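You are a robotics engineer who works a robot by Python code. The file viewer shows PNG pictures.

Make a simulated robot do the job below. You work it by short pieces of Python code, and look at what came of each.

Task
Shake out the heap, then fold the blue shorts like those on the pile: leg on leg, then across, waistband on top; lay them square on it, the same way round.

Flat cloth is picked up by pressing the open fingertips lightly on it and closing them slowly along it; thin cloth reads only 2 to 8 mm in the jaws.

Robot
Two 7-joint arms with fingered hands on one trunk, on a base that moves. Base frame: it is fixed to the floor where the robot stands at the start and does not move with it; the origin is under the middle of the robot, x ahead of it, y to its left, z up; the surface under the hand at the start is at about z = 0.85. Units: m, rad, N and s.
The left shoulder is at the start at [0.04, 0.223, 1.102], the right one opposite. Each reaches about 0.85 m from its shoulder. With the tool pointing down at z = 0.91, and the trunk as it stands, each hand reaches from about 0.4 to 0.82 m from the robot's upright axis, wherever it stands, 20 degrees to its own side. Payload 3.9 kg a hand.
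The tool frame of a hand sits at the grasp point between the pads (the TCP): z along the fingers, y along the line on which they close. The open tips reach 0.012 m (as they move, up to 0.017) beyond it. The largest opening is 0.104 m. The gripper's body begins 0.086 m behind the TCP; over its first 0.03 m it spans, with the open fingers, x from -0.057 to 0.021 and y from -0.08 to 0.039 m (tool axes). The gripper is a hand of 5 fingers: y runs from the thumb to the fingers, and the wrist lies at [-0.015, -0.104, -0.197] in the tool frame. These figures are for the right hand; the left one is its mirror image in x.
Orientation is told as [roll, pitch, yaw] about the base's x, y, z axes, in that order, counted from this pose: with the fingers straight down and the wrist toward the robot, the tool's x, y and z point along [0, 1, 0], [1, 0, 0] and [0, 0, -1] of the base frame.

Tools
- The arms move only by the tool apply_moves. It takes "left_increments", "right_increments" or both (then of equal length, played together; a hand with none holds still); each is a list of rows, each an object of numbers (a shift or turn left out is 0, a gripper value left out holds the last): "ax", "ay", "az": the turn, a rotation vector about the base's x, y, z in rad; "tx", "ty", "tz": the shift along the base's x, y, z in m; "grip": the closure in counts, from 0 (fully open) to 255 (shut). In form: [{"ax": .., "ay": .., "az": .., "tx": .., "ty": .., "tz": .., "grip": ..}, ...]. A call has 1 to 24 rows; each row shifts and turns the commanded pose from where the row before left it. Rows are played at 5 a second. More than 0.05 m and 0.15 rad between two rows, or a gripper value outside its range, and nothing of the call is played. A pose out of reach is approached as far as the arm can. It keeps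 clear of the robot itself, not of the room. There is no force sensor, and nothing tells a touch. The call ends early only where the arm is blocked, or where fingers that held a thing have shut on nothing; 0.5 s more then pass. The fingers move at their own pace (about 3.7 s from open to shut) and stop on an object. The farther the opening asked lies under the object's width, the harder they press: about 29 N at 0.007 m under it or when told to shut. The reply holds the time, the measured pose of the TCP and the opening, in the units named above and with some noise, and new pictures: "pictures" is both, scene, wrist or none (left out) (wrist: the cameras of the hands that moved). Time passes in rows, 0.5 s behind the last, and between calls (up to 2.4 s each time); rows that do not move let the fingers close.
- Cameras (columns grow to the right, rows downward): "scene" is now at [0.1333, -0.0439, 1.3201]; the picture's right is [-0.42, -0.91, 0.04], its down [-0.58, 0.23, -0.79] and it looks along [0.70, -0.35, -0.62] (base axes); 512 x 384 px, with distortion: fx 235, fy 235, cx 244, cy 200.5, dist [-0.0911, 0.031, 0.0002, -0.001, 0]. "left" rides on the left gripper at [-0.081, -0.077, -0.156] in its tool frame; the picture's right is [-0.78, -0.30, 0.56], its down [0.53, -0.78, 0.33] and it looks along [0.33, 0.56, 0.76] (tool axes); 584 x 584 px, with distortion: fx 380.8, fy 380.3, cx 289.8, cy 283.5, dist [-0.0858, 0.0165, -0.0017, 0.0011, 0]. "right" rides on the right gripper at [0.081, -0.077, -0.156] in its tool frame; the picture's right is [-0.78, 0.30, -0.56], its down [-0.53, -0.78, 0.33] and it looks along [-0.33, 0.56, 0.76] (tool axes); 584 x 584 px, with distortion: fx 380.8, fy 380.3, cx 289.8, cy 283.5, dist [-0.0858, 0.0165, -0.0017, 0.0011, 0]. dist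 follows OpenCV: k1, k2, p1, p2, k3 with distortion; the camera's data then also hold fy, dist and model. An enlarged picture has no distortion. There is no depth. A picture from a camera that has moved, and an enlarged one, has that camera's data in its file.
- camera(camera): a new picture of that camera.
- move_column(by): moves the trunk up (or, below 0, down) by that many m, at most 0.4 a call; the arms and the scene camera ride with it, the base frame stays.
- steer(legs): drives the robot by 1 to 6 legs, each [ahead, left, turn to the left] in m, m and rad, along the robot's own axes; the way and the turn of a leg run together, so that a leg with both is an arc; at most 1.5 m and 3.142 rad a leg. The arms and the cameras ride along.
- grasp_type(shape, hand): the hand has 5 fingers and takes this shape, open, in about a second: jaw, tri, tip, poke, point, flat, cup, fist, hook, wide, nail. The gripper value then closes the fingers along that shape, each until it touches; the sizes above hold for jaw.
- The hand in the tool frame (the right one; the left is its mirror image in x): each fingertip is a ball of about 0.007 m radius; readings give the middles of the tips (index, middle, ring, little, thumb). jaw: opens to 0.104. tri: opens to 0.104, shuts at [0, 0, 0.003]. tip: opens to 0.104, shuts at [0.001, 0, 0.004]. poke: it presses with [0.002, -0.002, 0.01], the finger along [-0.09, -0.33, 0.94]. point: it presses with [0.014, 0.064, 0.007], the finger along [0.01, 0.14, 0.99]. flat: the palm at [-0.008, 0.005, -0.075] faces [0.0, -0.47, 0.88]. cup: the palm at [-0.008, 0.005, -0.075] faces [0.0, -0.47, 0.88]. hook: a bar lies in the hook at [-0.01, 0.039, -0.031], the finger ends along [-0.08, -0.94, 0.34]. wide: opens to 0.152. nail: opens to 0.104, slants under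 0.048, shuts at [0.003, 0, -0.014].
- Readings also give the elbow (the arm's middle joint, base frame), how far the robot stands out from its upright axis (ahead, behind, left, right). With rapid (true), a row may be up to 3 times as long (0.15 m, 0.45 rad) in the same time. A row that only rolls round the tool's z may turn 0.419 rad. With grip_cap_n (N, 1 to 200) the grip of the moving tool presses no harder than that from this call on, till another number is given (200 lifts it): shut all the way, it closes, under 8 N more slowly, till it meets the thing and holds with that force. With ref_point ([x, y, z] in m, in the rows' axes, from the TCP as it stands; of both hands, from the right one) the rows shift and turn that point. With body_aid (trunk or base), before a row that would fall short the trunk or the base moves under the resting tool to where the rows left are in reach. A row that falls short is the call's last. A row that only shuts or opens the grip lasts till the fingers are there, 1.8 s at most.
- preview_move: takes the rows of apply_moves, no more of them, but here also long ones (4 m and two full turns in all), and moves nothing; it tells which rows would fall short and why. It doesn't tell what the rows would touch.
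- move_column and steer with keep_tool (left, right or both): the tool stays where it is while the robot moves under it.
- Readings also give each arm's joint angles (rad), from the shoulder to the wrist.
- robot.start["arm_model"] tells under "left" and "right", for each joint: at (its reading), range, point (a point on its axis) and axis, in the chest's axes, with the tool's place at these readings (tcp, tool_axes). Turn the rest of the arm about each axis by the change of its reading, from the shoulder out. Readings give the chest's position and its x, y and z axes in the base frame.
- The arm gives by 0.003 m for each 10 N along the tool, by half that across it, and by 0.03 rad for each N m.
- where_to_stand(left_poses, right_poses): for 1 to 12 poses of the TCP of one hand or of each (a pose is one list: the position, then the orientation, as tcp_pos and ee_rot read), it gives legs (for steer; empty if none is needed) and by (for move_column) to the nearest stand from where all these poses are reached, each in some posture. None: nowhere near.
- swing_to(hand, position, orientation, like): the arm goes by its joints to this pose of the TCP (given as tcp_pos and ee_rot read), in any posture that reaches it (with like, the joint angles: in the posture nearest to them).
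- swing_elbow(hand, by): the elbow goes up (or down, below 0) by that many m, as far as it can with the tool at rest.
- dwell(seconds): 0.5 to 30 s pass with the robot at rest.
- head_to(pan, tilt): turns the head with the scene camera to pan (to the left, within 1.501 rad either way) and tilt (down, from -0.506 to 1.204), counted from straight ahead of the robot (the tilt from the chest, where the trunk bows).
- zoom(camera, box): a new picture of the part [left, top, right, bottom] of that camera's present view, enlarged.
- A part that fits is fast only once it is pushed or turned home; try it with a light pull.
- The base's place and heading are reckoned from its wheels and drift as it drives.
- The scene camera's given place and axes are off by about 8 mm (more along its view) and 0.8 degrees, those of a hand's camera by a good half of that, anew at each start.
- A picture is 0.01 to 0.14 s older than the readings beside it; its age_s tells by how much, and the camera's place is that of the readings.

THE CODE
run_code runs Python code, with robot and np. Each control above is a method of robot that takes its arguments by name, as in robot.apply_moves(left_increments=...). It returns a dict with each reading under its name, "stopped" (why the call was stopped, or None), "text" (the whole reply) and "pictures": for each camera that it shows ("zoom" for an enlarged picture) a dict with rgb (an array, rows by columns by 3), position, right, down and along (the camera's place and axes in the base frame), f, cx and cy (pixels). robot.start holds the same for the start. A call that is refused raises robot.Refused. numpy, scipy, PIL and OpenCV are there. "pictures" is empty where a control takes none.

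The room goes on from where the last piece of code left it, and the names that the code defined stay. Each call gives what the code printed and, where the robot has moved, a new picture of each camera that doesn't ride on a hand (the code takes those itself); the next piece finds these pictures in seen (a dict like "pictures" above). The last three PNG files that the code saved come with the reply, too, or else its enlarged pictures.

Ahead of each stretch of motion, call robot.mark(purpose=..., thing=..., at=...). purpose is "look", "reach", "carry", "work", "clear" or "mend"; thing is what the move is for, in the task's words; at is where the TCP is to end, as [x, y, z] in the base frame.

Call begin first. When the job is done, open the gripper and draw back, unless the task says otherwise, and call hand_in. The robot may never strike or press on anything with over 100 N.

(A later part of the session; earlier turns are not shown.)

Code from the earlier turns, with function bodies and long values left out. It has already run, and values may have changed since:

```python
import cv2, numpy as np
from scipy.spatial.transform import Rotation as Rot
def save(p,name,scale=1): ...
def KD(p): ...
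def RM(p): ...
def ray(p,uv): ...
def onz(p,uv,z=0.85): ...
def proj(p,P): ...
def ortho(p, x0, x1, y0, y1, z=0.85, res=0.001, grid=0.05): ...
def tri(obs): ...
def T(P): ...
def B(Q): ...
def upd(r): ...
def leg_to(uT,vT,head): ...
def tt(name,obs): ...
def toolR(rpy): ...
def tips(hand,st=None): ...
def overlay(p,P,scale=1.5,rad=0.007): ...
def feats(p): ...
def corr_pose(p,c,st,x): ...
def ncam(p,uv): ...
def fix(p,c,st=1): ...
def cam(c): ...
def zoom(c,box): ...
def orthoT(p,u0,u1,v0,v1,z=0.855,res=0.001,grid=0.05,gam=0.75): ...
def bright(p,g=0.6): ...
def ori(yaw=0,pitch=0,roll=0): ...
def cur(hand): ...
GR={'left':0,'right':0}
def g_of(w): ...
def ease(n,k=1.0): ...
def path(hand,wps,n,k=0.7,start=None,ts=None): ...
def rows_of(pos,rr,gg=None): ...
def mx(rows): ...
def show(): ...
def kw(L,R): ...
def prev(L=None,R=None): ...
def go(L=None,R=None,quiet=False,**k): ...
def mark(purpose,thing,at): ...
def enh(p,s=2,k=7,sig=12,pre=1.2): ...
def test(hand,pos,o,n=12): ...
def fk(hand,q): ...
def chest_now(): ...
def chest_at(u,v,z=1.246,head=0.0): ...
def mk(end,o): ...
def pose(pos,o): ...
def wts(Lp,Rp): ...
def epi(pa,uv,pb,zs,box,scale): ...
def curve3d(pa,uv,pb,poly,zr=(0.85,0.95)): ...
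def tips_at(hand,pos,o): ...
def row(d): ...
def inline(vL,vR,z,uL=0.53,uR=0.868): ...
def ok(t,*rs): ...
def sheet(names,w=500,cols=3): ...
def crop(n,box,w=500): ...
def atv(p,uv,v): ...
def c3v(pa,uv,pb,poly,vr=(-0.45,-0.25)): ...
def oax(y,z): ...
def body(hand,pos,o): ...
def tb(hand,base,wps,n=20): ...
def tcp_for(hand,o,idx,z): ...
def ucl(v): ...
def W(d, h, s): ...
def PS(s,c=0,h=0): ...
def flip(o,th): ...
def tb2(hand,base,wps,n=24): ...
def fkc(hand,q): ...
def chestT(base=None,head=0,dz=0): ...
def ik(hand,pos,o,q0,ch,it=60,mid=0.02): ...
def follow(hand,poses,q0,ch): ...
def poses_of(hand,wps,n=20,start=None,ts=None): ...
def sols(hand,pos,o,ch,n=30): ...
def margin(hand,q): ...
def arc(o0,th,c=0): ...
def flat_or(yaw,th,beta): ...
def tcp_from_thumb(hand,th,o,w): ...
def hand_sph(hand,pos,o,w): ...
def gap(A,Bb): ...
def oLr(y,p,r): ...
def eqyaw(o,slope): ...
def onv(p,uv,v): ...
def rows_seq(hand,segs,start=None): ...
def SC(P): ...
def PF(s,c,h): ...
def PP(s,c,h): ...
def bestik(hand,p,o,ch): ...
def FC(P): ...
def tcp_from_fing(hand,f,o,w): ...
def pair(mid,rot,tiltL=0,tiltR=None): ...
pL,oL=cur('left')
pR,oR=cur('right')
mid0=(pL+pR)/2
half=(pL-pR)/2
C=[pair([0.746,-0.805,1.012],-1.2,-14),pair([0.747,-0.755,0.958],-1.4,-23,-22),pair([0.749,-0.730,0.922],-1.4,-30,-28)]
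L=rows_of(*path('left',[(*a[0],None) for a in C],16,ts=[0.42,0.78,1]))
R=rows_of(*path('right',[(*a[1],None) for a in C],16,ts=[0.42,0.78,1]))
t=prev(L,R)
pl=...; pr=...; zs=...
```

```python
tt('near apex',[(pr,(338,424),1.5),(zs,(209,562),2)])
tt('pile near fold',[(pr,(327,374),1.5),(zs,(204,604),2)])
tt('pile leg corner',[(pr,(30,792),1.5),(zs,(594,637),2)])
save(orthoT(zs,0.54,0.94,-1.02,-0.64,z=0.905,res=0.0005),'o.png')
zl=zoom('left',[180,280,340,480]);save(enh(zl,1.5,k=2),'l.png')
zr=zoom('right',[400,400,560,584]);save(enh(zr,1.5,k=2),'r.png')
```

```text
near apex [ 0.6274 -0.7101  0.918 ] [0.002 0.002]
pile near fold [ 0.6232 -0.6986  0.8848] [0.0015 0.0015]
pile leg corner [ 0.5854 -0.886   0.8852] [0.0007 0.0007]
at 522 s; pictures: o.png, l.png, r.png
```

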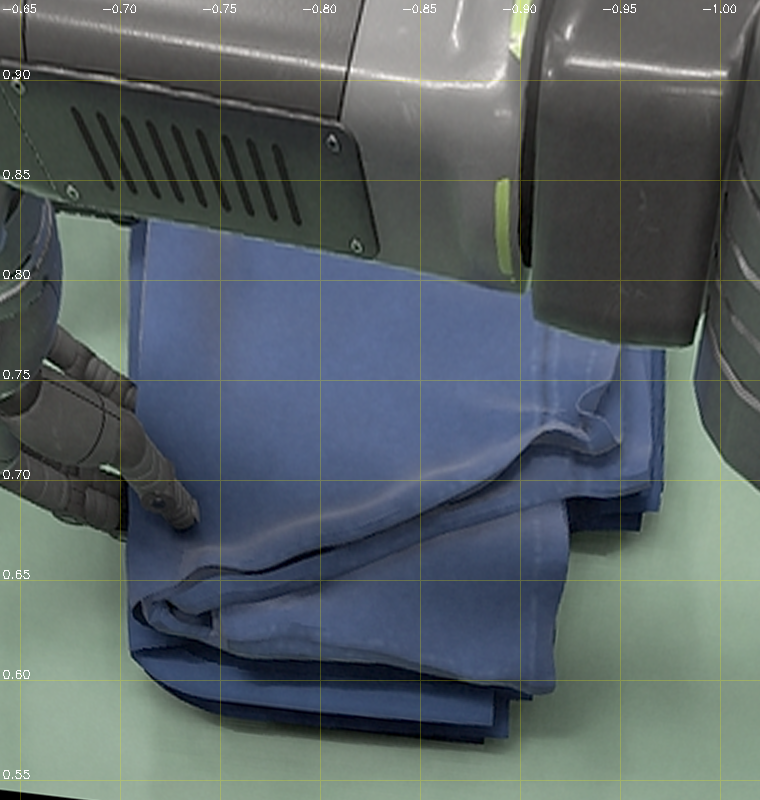

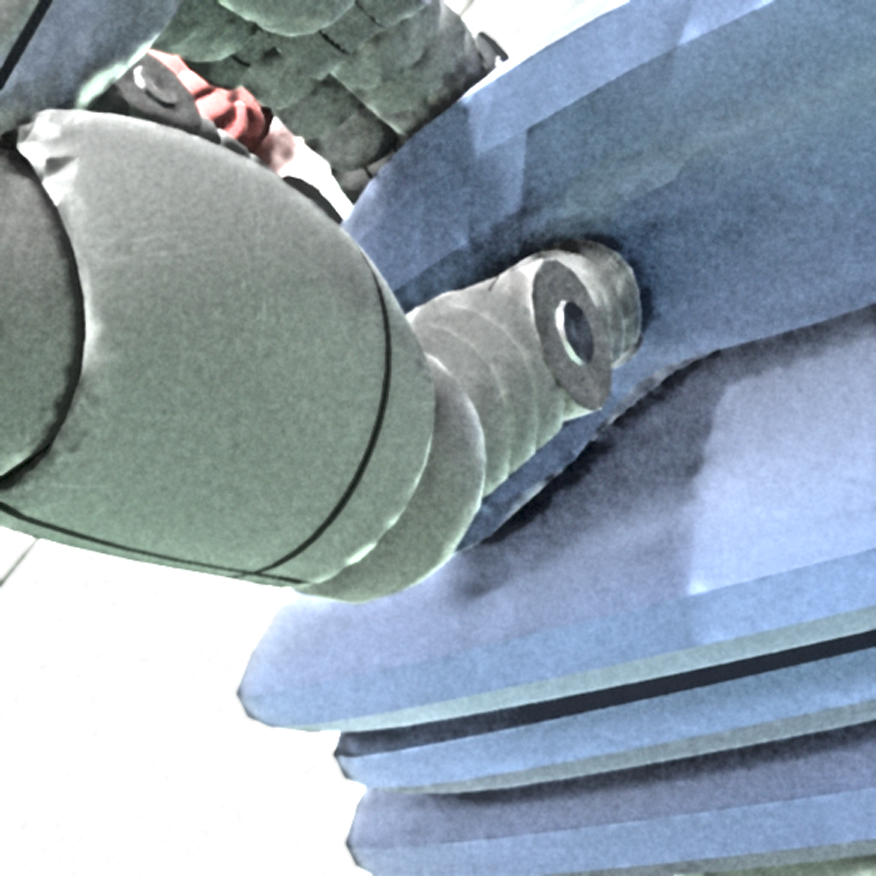

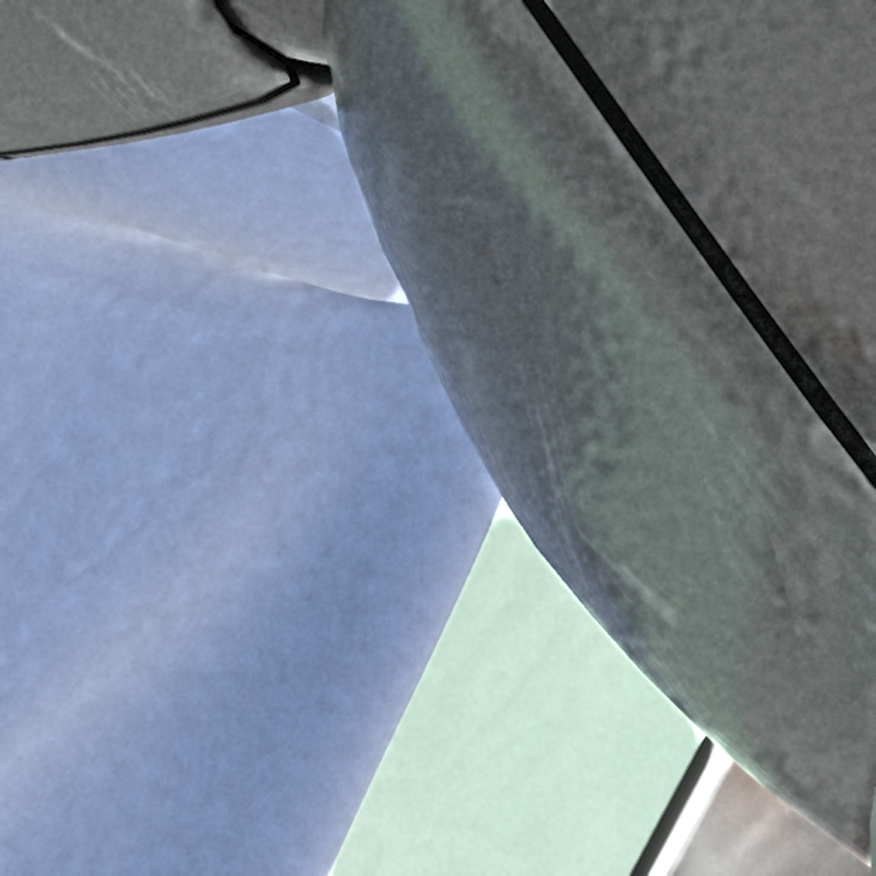

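```python
pL,oL=cur('left');pR,oR=cur('right');g=g_of(0.05)
d0=np.array([-0.003,0.004,-0.005])
def rel(hand,p,o,up):
    rows=rows_of(*path(hand,[(p+d0,o,None)],2))
    p1=p+d0+[0,0.004,up]
    rows+=rows_of(*path(hand,[(p1,o,g)],8,k=0,start=(p+d0,o)))
    G0=GR[hand];GR[hand]=g
    o2=Rot.from_rotvec([np.radians(14),0,0])*o
    rows+=rows_of(*path(hand,[(p1+[0,0.022,0.003],o,None),(p1+[0,0.034,0.03],Rot.from_rotvec([np.radians(6),0,0])*o,None),(p1+[0,0.032,0.09],o2,None)],10,start=(p1,o)))
    GR[hand]=G0;return rows
L=rel('left',pL,oL,0.0145);R=rel('right',pR,oR,0.0125);t=prev(L,R)
if ok(t,L,R):
    mark('clear','folded blue shorts',pR+[0,0.04,0.1])
    r=go(L,R,pictures='wrist');pl=r['pictures']['left'];pr=r['pictures']['right']
    save(enh(pl,1.5,k=2),'l.png');save(enh(pr,1.5,k=2),'r.png')
    zs=zoom('scene',[130,130,310,270]);save(enh(zs,2,k=2),'z.png')
```

```text
every row is in reach [(np.float64(0.0153), np.float64(0.048)), (np.float64(0.0153), np.float64(0.048))]
left [ 0.826  -0.6889  1.0213] yaw -77.3 pitch 28.2 roll -1.5 w 0.0483 q [0.997, 0.707, -0.801, 1.157, -1.061, 1.236, 1.913] elb [ 0.5058 -0.4517  1.118 ]
right [ 0.6652 -0.6883  1.0194] yaw 80.4 pitch -21.1 roll -0.6 w 0.0459 q [1.518, -0.202, -1.513, 1.199, 1.485, -1.335, -0.009] elb [ 0.6    -1.0134  1.231 ]
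base [ 0.2726 -0.8741] 0.009 chest [ 0.2459 -0.8741  1.2476] [-0.362, 0.029] stopped None t 526.8
at 527 s; pictures: scene, l.png, r.png, z.png
```

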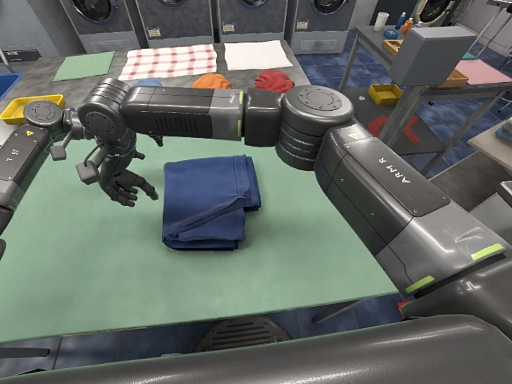

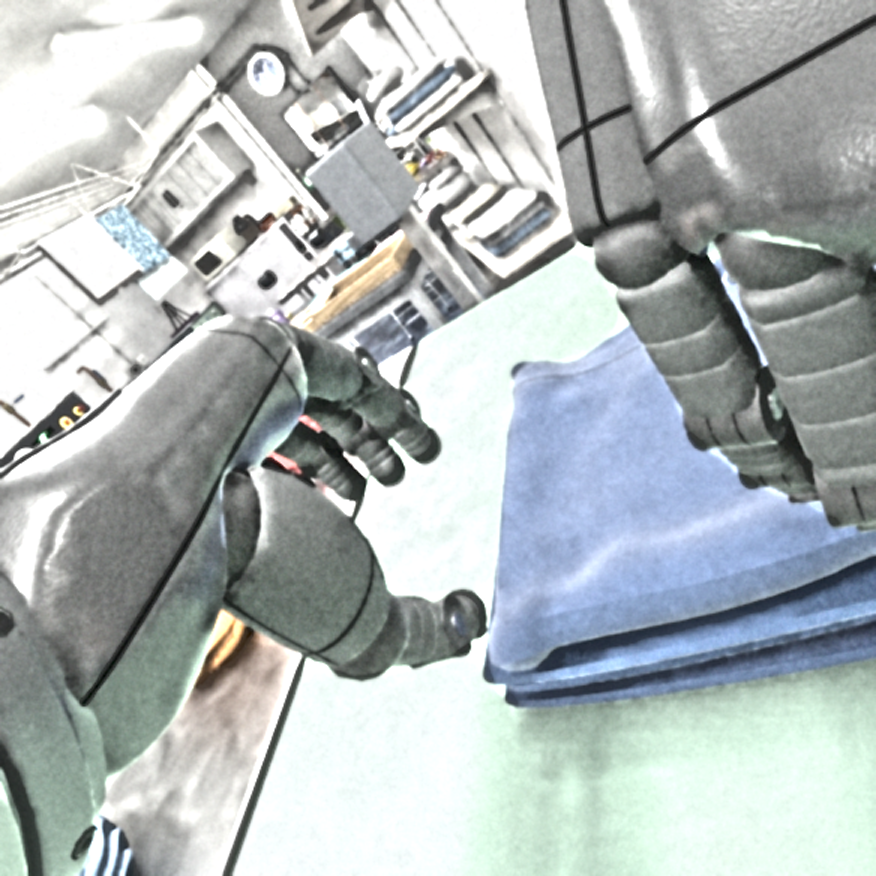

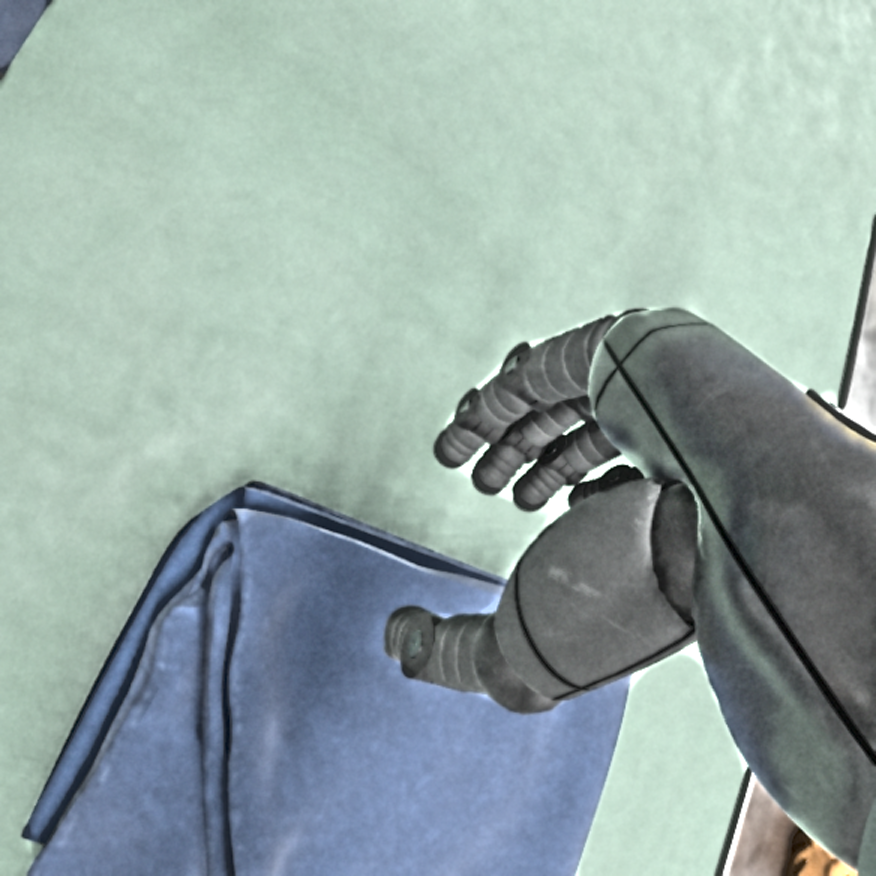

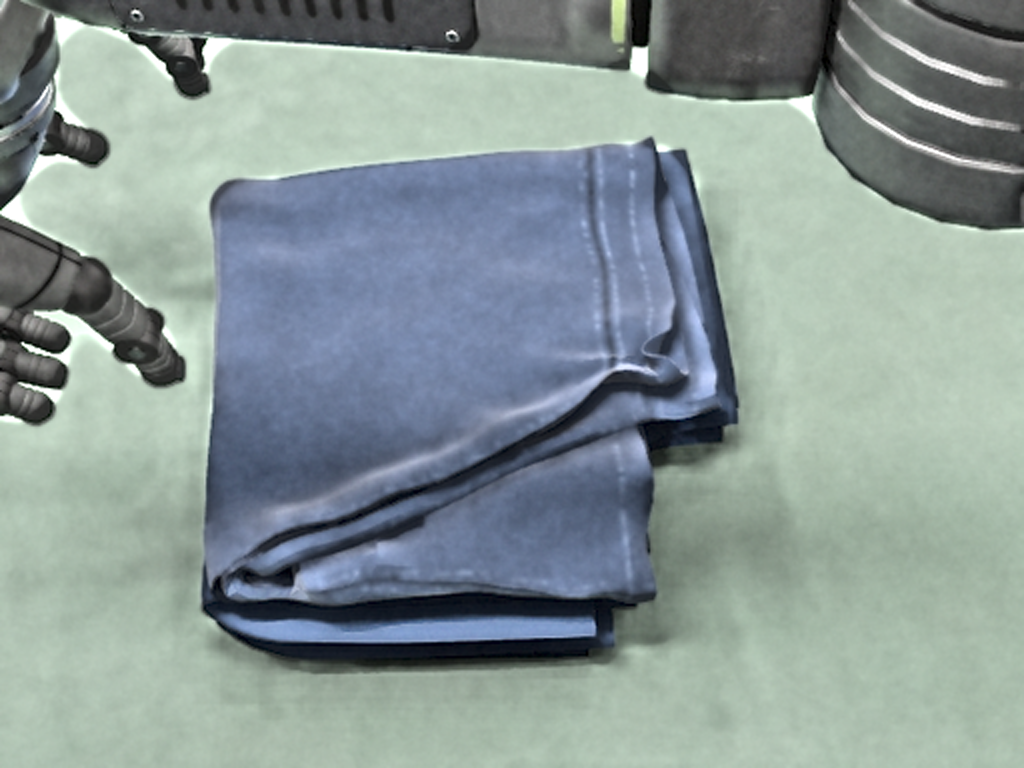

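```python
tt('near apex',[(pr,(233,511),1.5),(zs,(207,575),2)])
tt('far fold',[(pl,(500,668),1.5),(zs,(213,200),2)])
tt('far waist',[(pl,(515,378),1.5),(zs,(652,138),2)])
tt('pile far waist',[(pl,(517,363),1.5),(zs,(686,150),2)])
tt('pile far fold',[(pl,(485,678),1.5),(zs,(216,222),2)])
for nm,uv,z in [('near waist (lower)',(718,405),0.897),('near waist (top)',(688,375),0.912),('hem outer',(655,598),0.895),('hem at waist',(645,432),0.9)]:
    print(nm,np.round(T(onz(zs,[np.array(uv)/2],z))[0],3))
pile=np.array([[0.62,-0.701],[0.895,-0.705],[0.890,-0.972],[0.698,-0.968],[0.68,-0.90],[0.60,-0.90],[0.595,-0.75],[0.62,-0.701]])
img=enh(zs,2,k=1.5).copy()
q=proj(zs,B(np.c_[pile,np.full(len(pile),0.91)]))*2
cv2.polylines(img,[q.astype(np.int32)],False,(255,60,60),1);save(img,'z.png')
save(orthoT(zs,0.54,0.96,-1.02,-0.64,z=0.91,res=0.0005),'o.png')
```

```text
near apex [ 0.6165 -0.7113  0.9263] [0.0024 0.0024]
far fold [ 0.8639 -0.6964  0.9215] [0.0051 0.0051]
far waist [ 0.8801 -0.9492  0.919 ] [0.0011 0.0011]
pile far waist [ 0.8759 -0.9689  0.9169] [0.0054 0.0054]
pile far fold [ 0.8683 -0.6947  0.9117] [0.014 0.014]
near waist (lower) [ 0.701 -0.962  0.897]
near waist (top) [ 0.712 -0.948  0.912]
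hem outer [ 0.597 -0.916  0.895]
hem at waist [ 0.688 -0.922  0.9  ]
at 527 s; pictures: z.png, o.png
```

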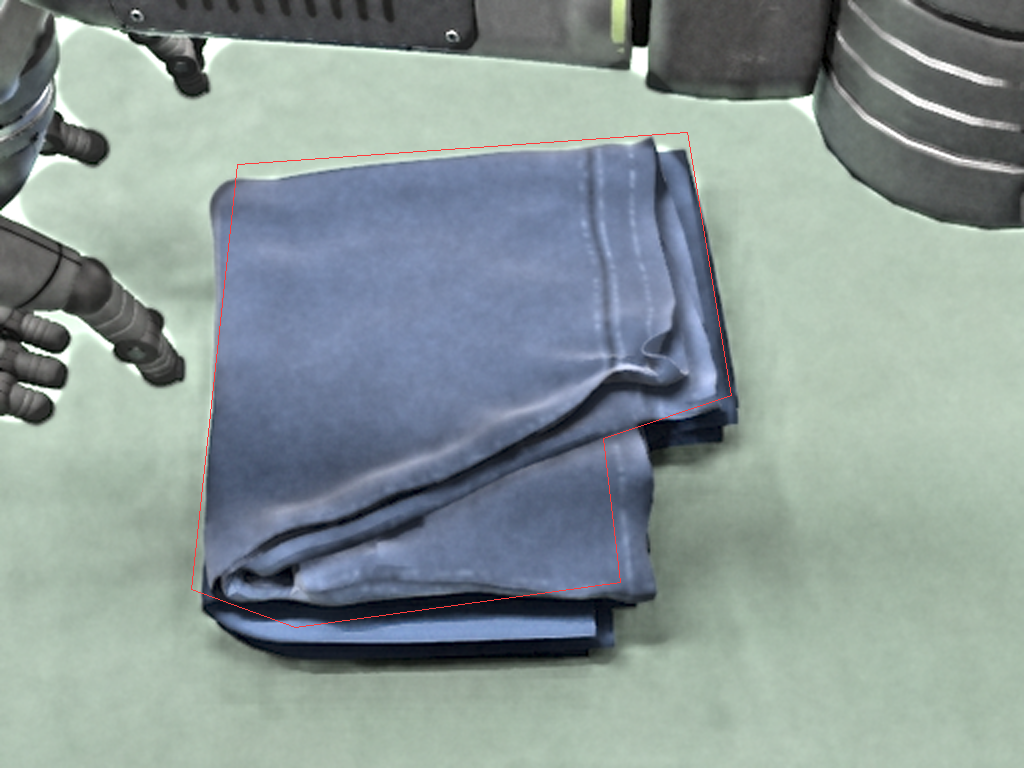

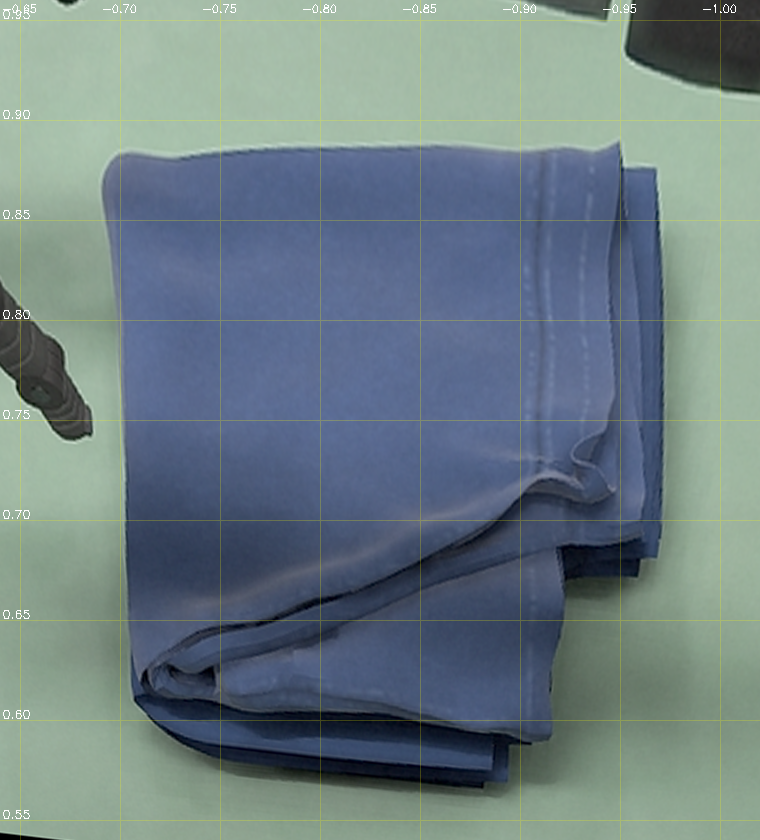

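```python
Lw=[([0.70,-0.55,1.05],ori(-45,25,0),0)]
Rw=[([0.675,-0.88,1.065],ori(60,-3,0),g_of(0.08)),([0.66,-1.13,1.06],ori(35,18,0),0)]
L=rows_of(*path('left',Lw,16));R=rows_of(*path('right',Rw,16));t=prev(L,R)
if ok(t,L,R):
    mark('clear','folded blue shorts',Rw[-1][0])
    r=go(L,R,pictures='wrist');pl=r['pictures']['left'];pr=r['pictures']['right']
    save(pl,'l.png',1.5);save(pr,'r.png',1.5)
    zs=zoom('scene',[130,130,310,270]);save(zs,'z.png',2)
```

```text
every row is in reach [(np.float64(0.0165), np.float64(0.05)), (np.float64(0.0386), np.float64(0.091))]
left [ 0.6994 -0.5514  1.0507] yaw -44.9 pitch 25.0 roll -0.3 w 0.102 q [0.466, 1.571, -0.667, 1.937, -0.785, 0.49, 2.143] elb [ 0.3019 -0.3262  1.245 ]
right [ 0.6602 -1.1303  1.0603] yaw 34.8 pitch 18.2 roll -0.1 w 0.1008 q [1.173, 1.571, -1.302, 2.321, 1.232, -0.529, 0.3] elb [ 0.3047 -1.427   1.246 ]
base [ 0.2726 -0.8741] 0.009 chest [ 0.243  -0.8765  1.2488] [-0.362, 0.029] stopped None t 531.3
at 531 s; pictures: scene, l.png, r.png, z.png
```

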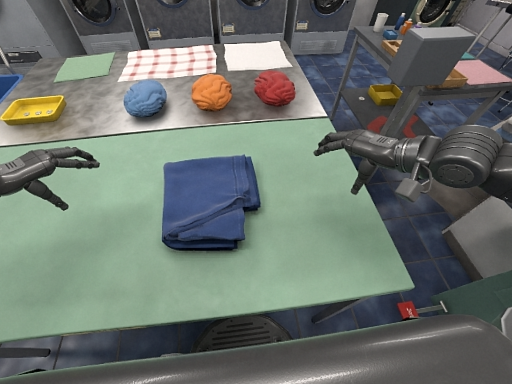

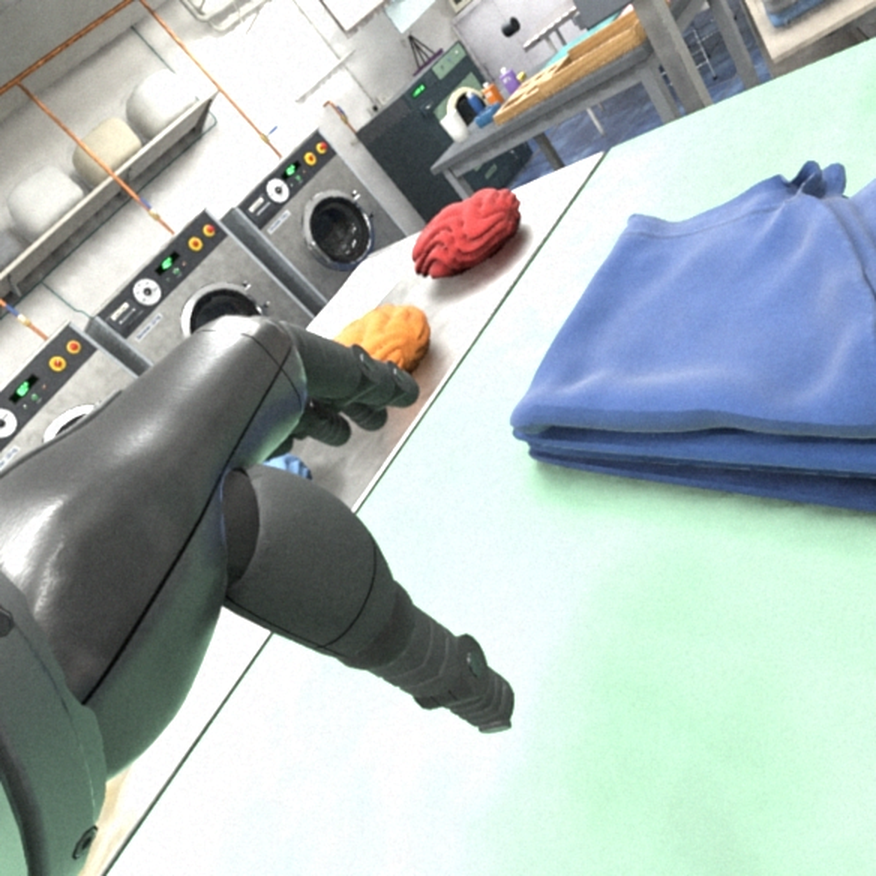

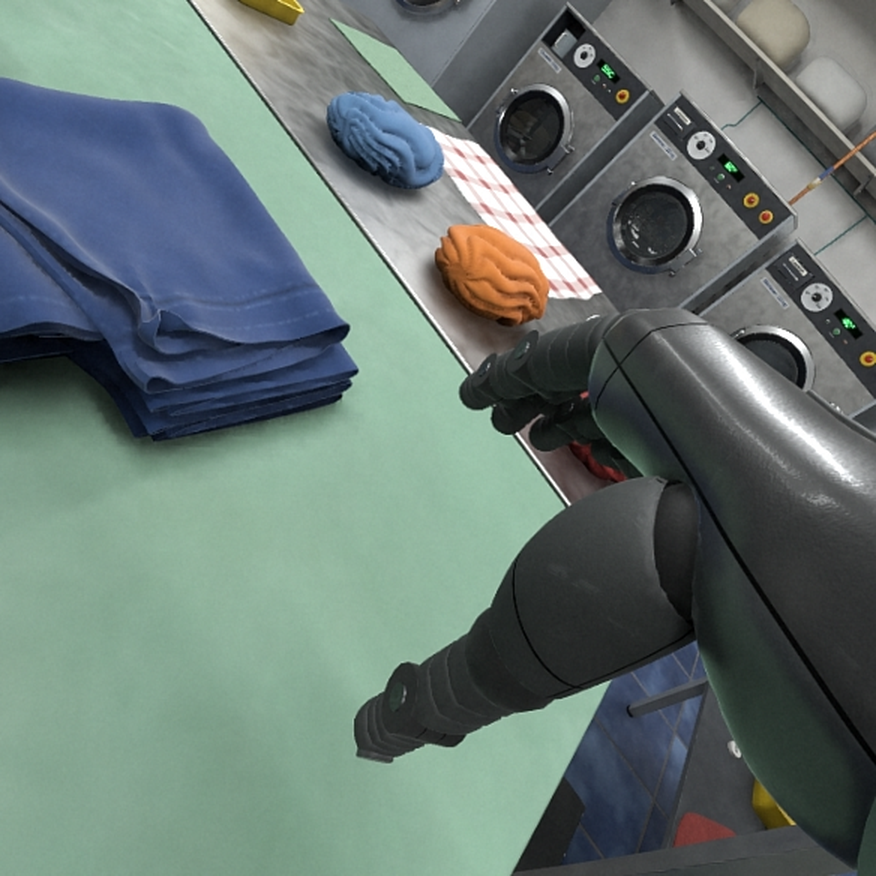

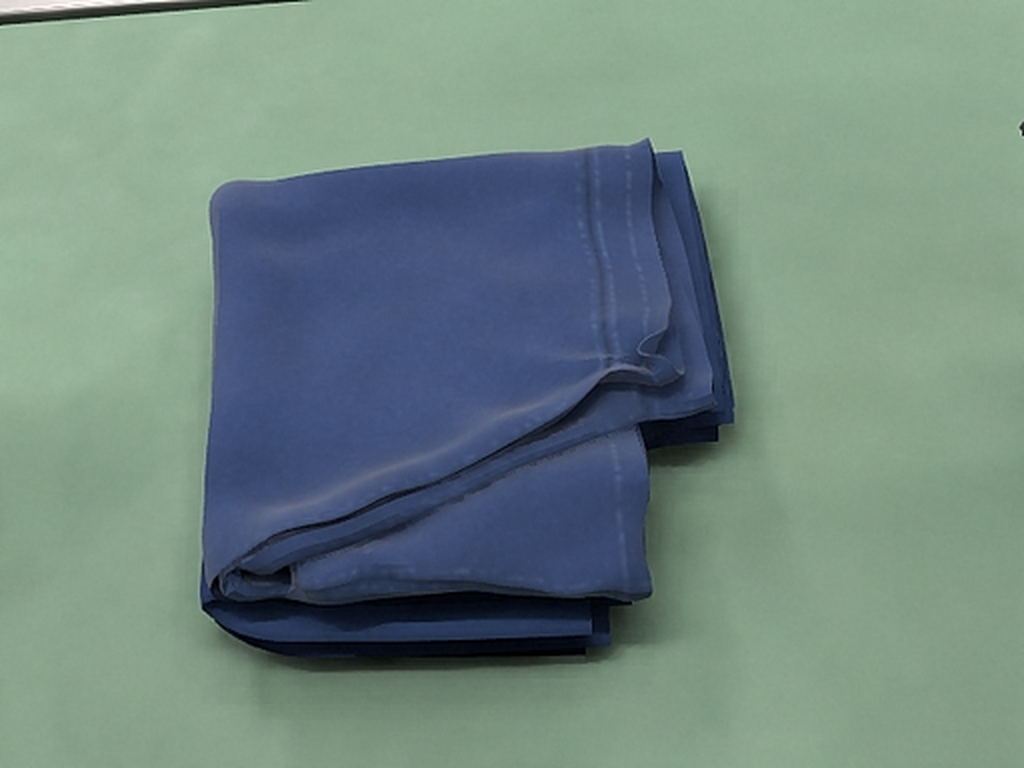

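Request:
hand_in()

```text
Handed in.
```

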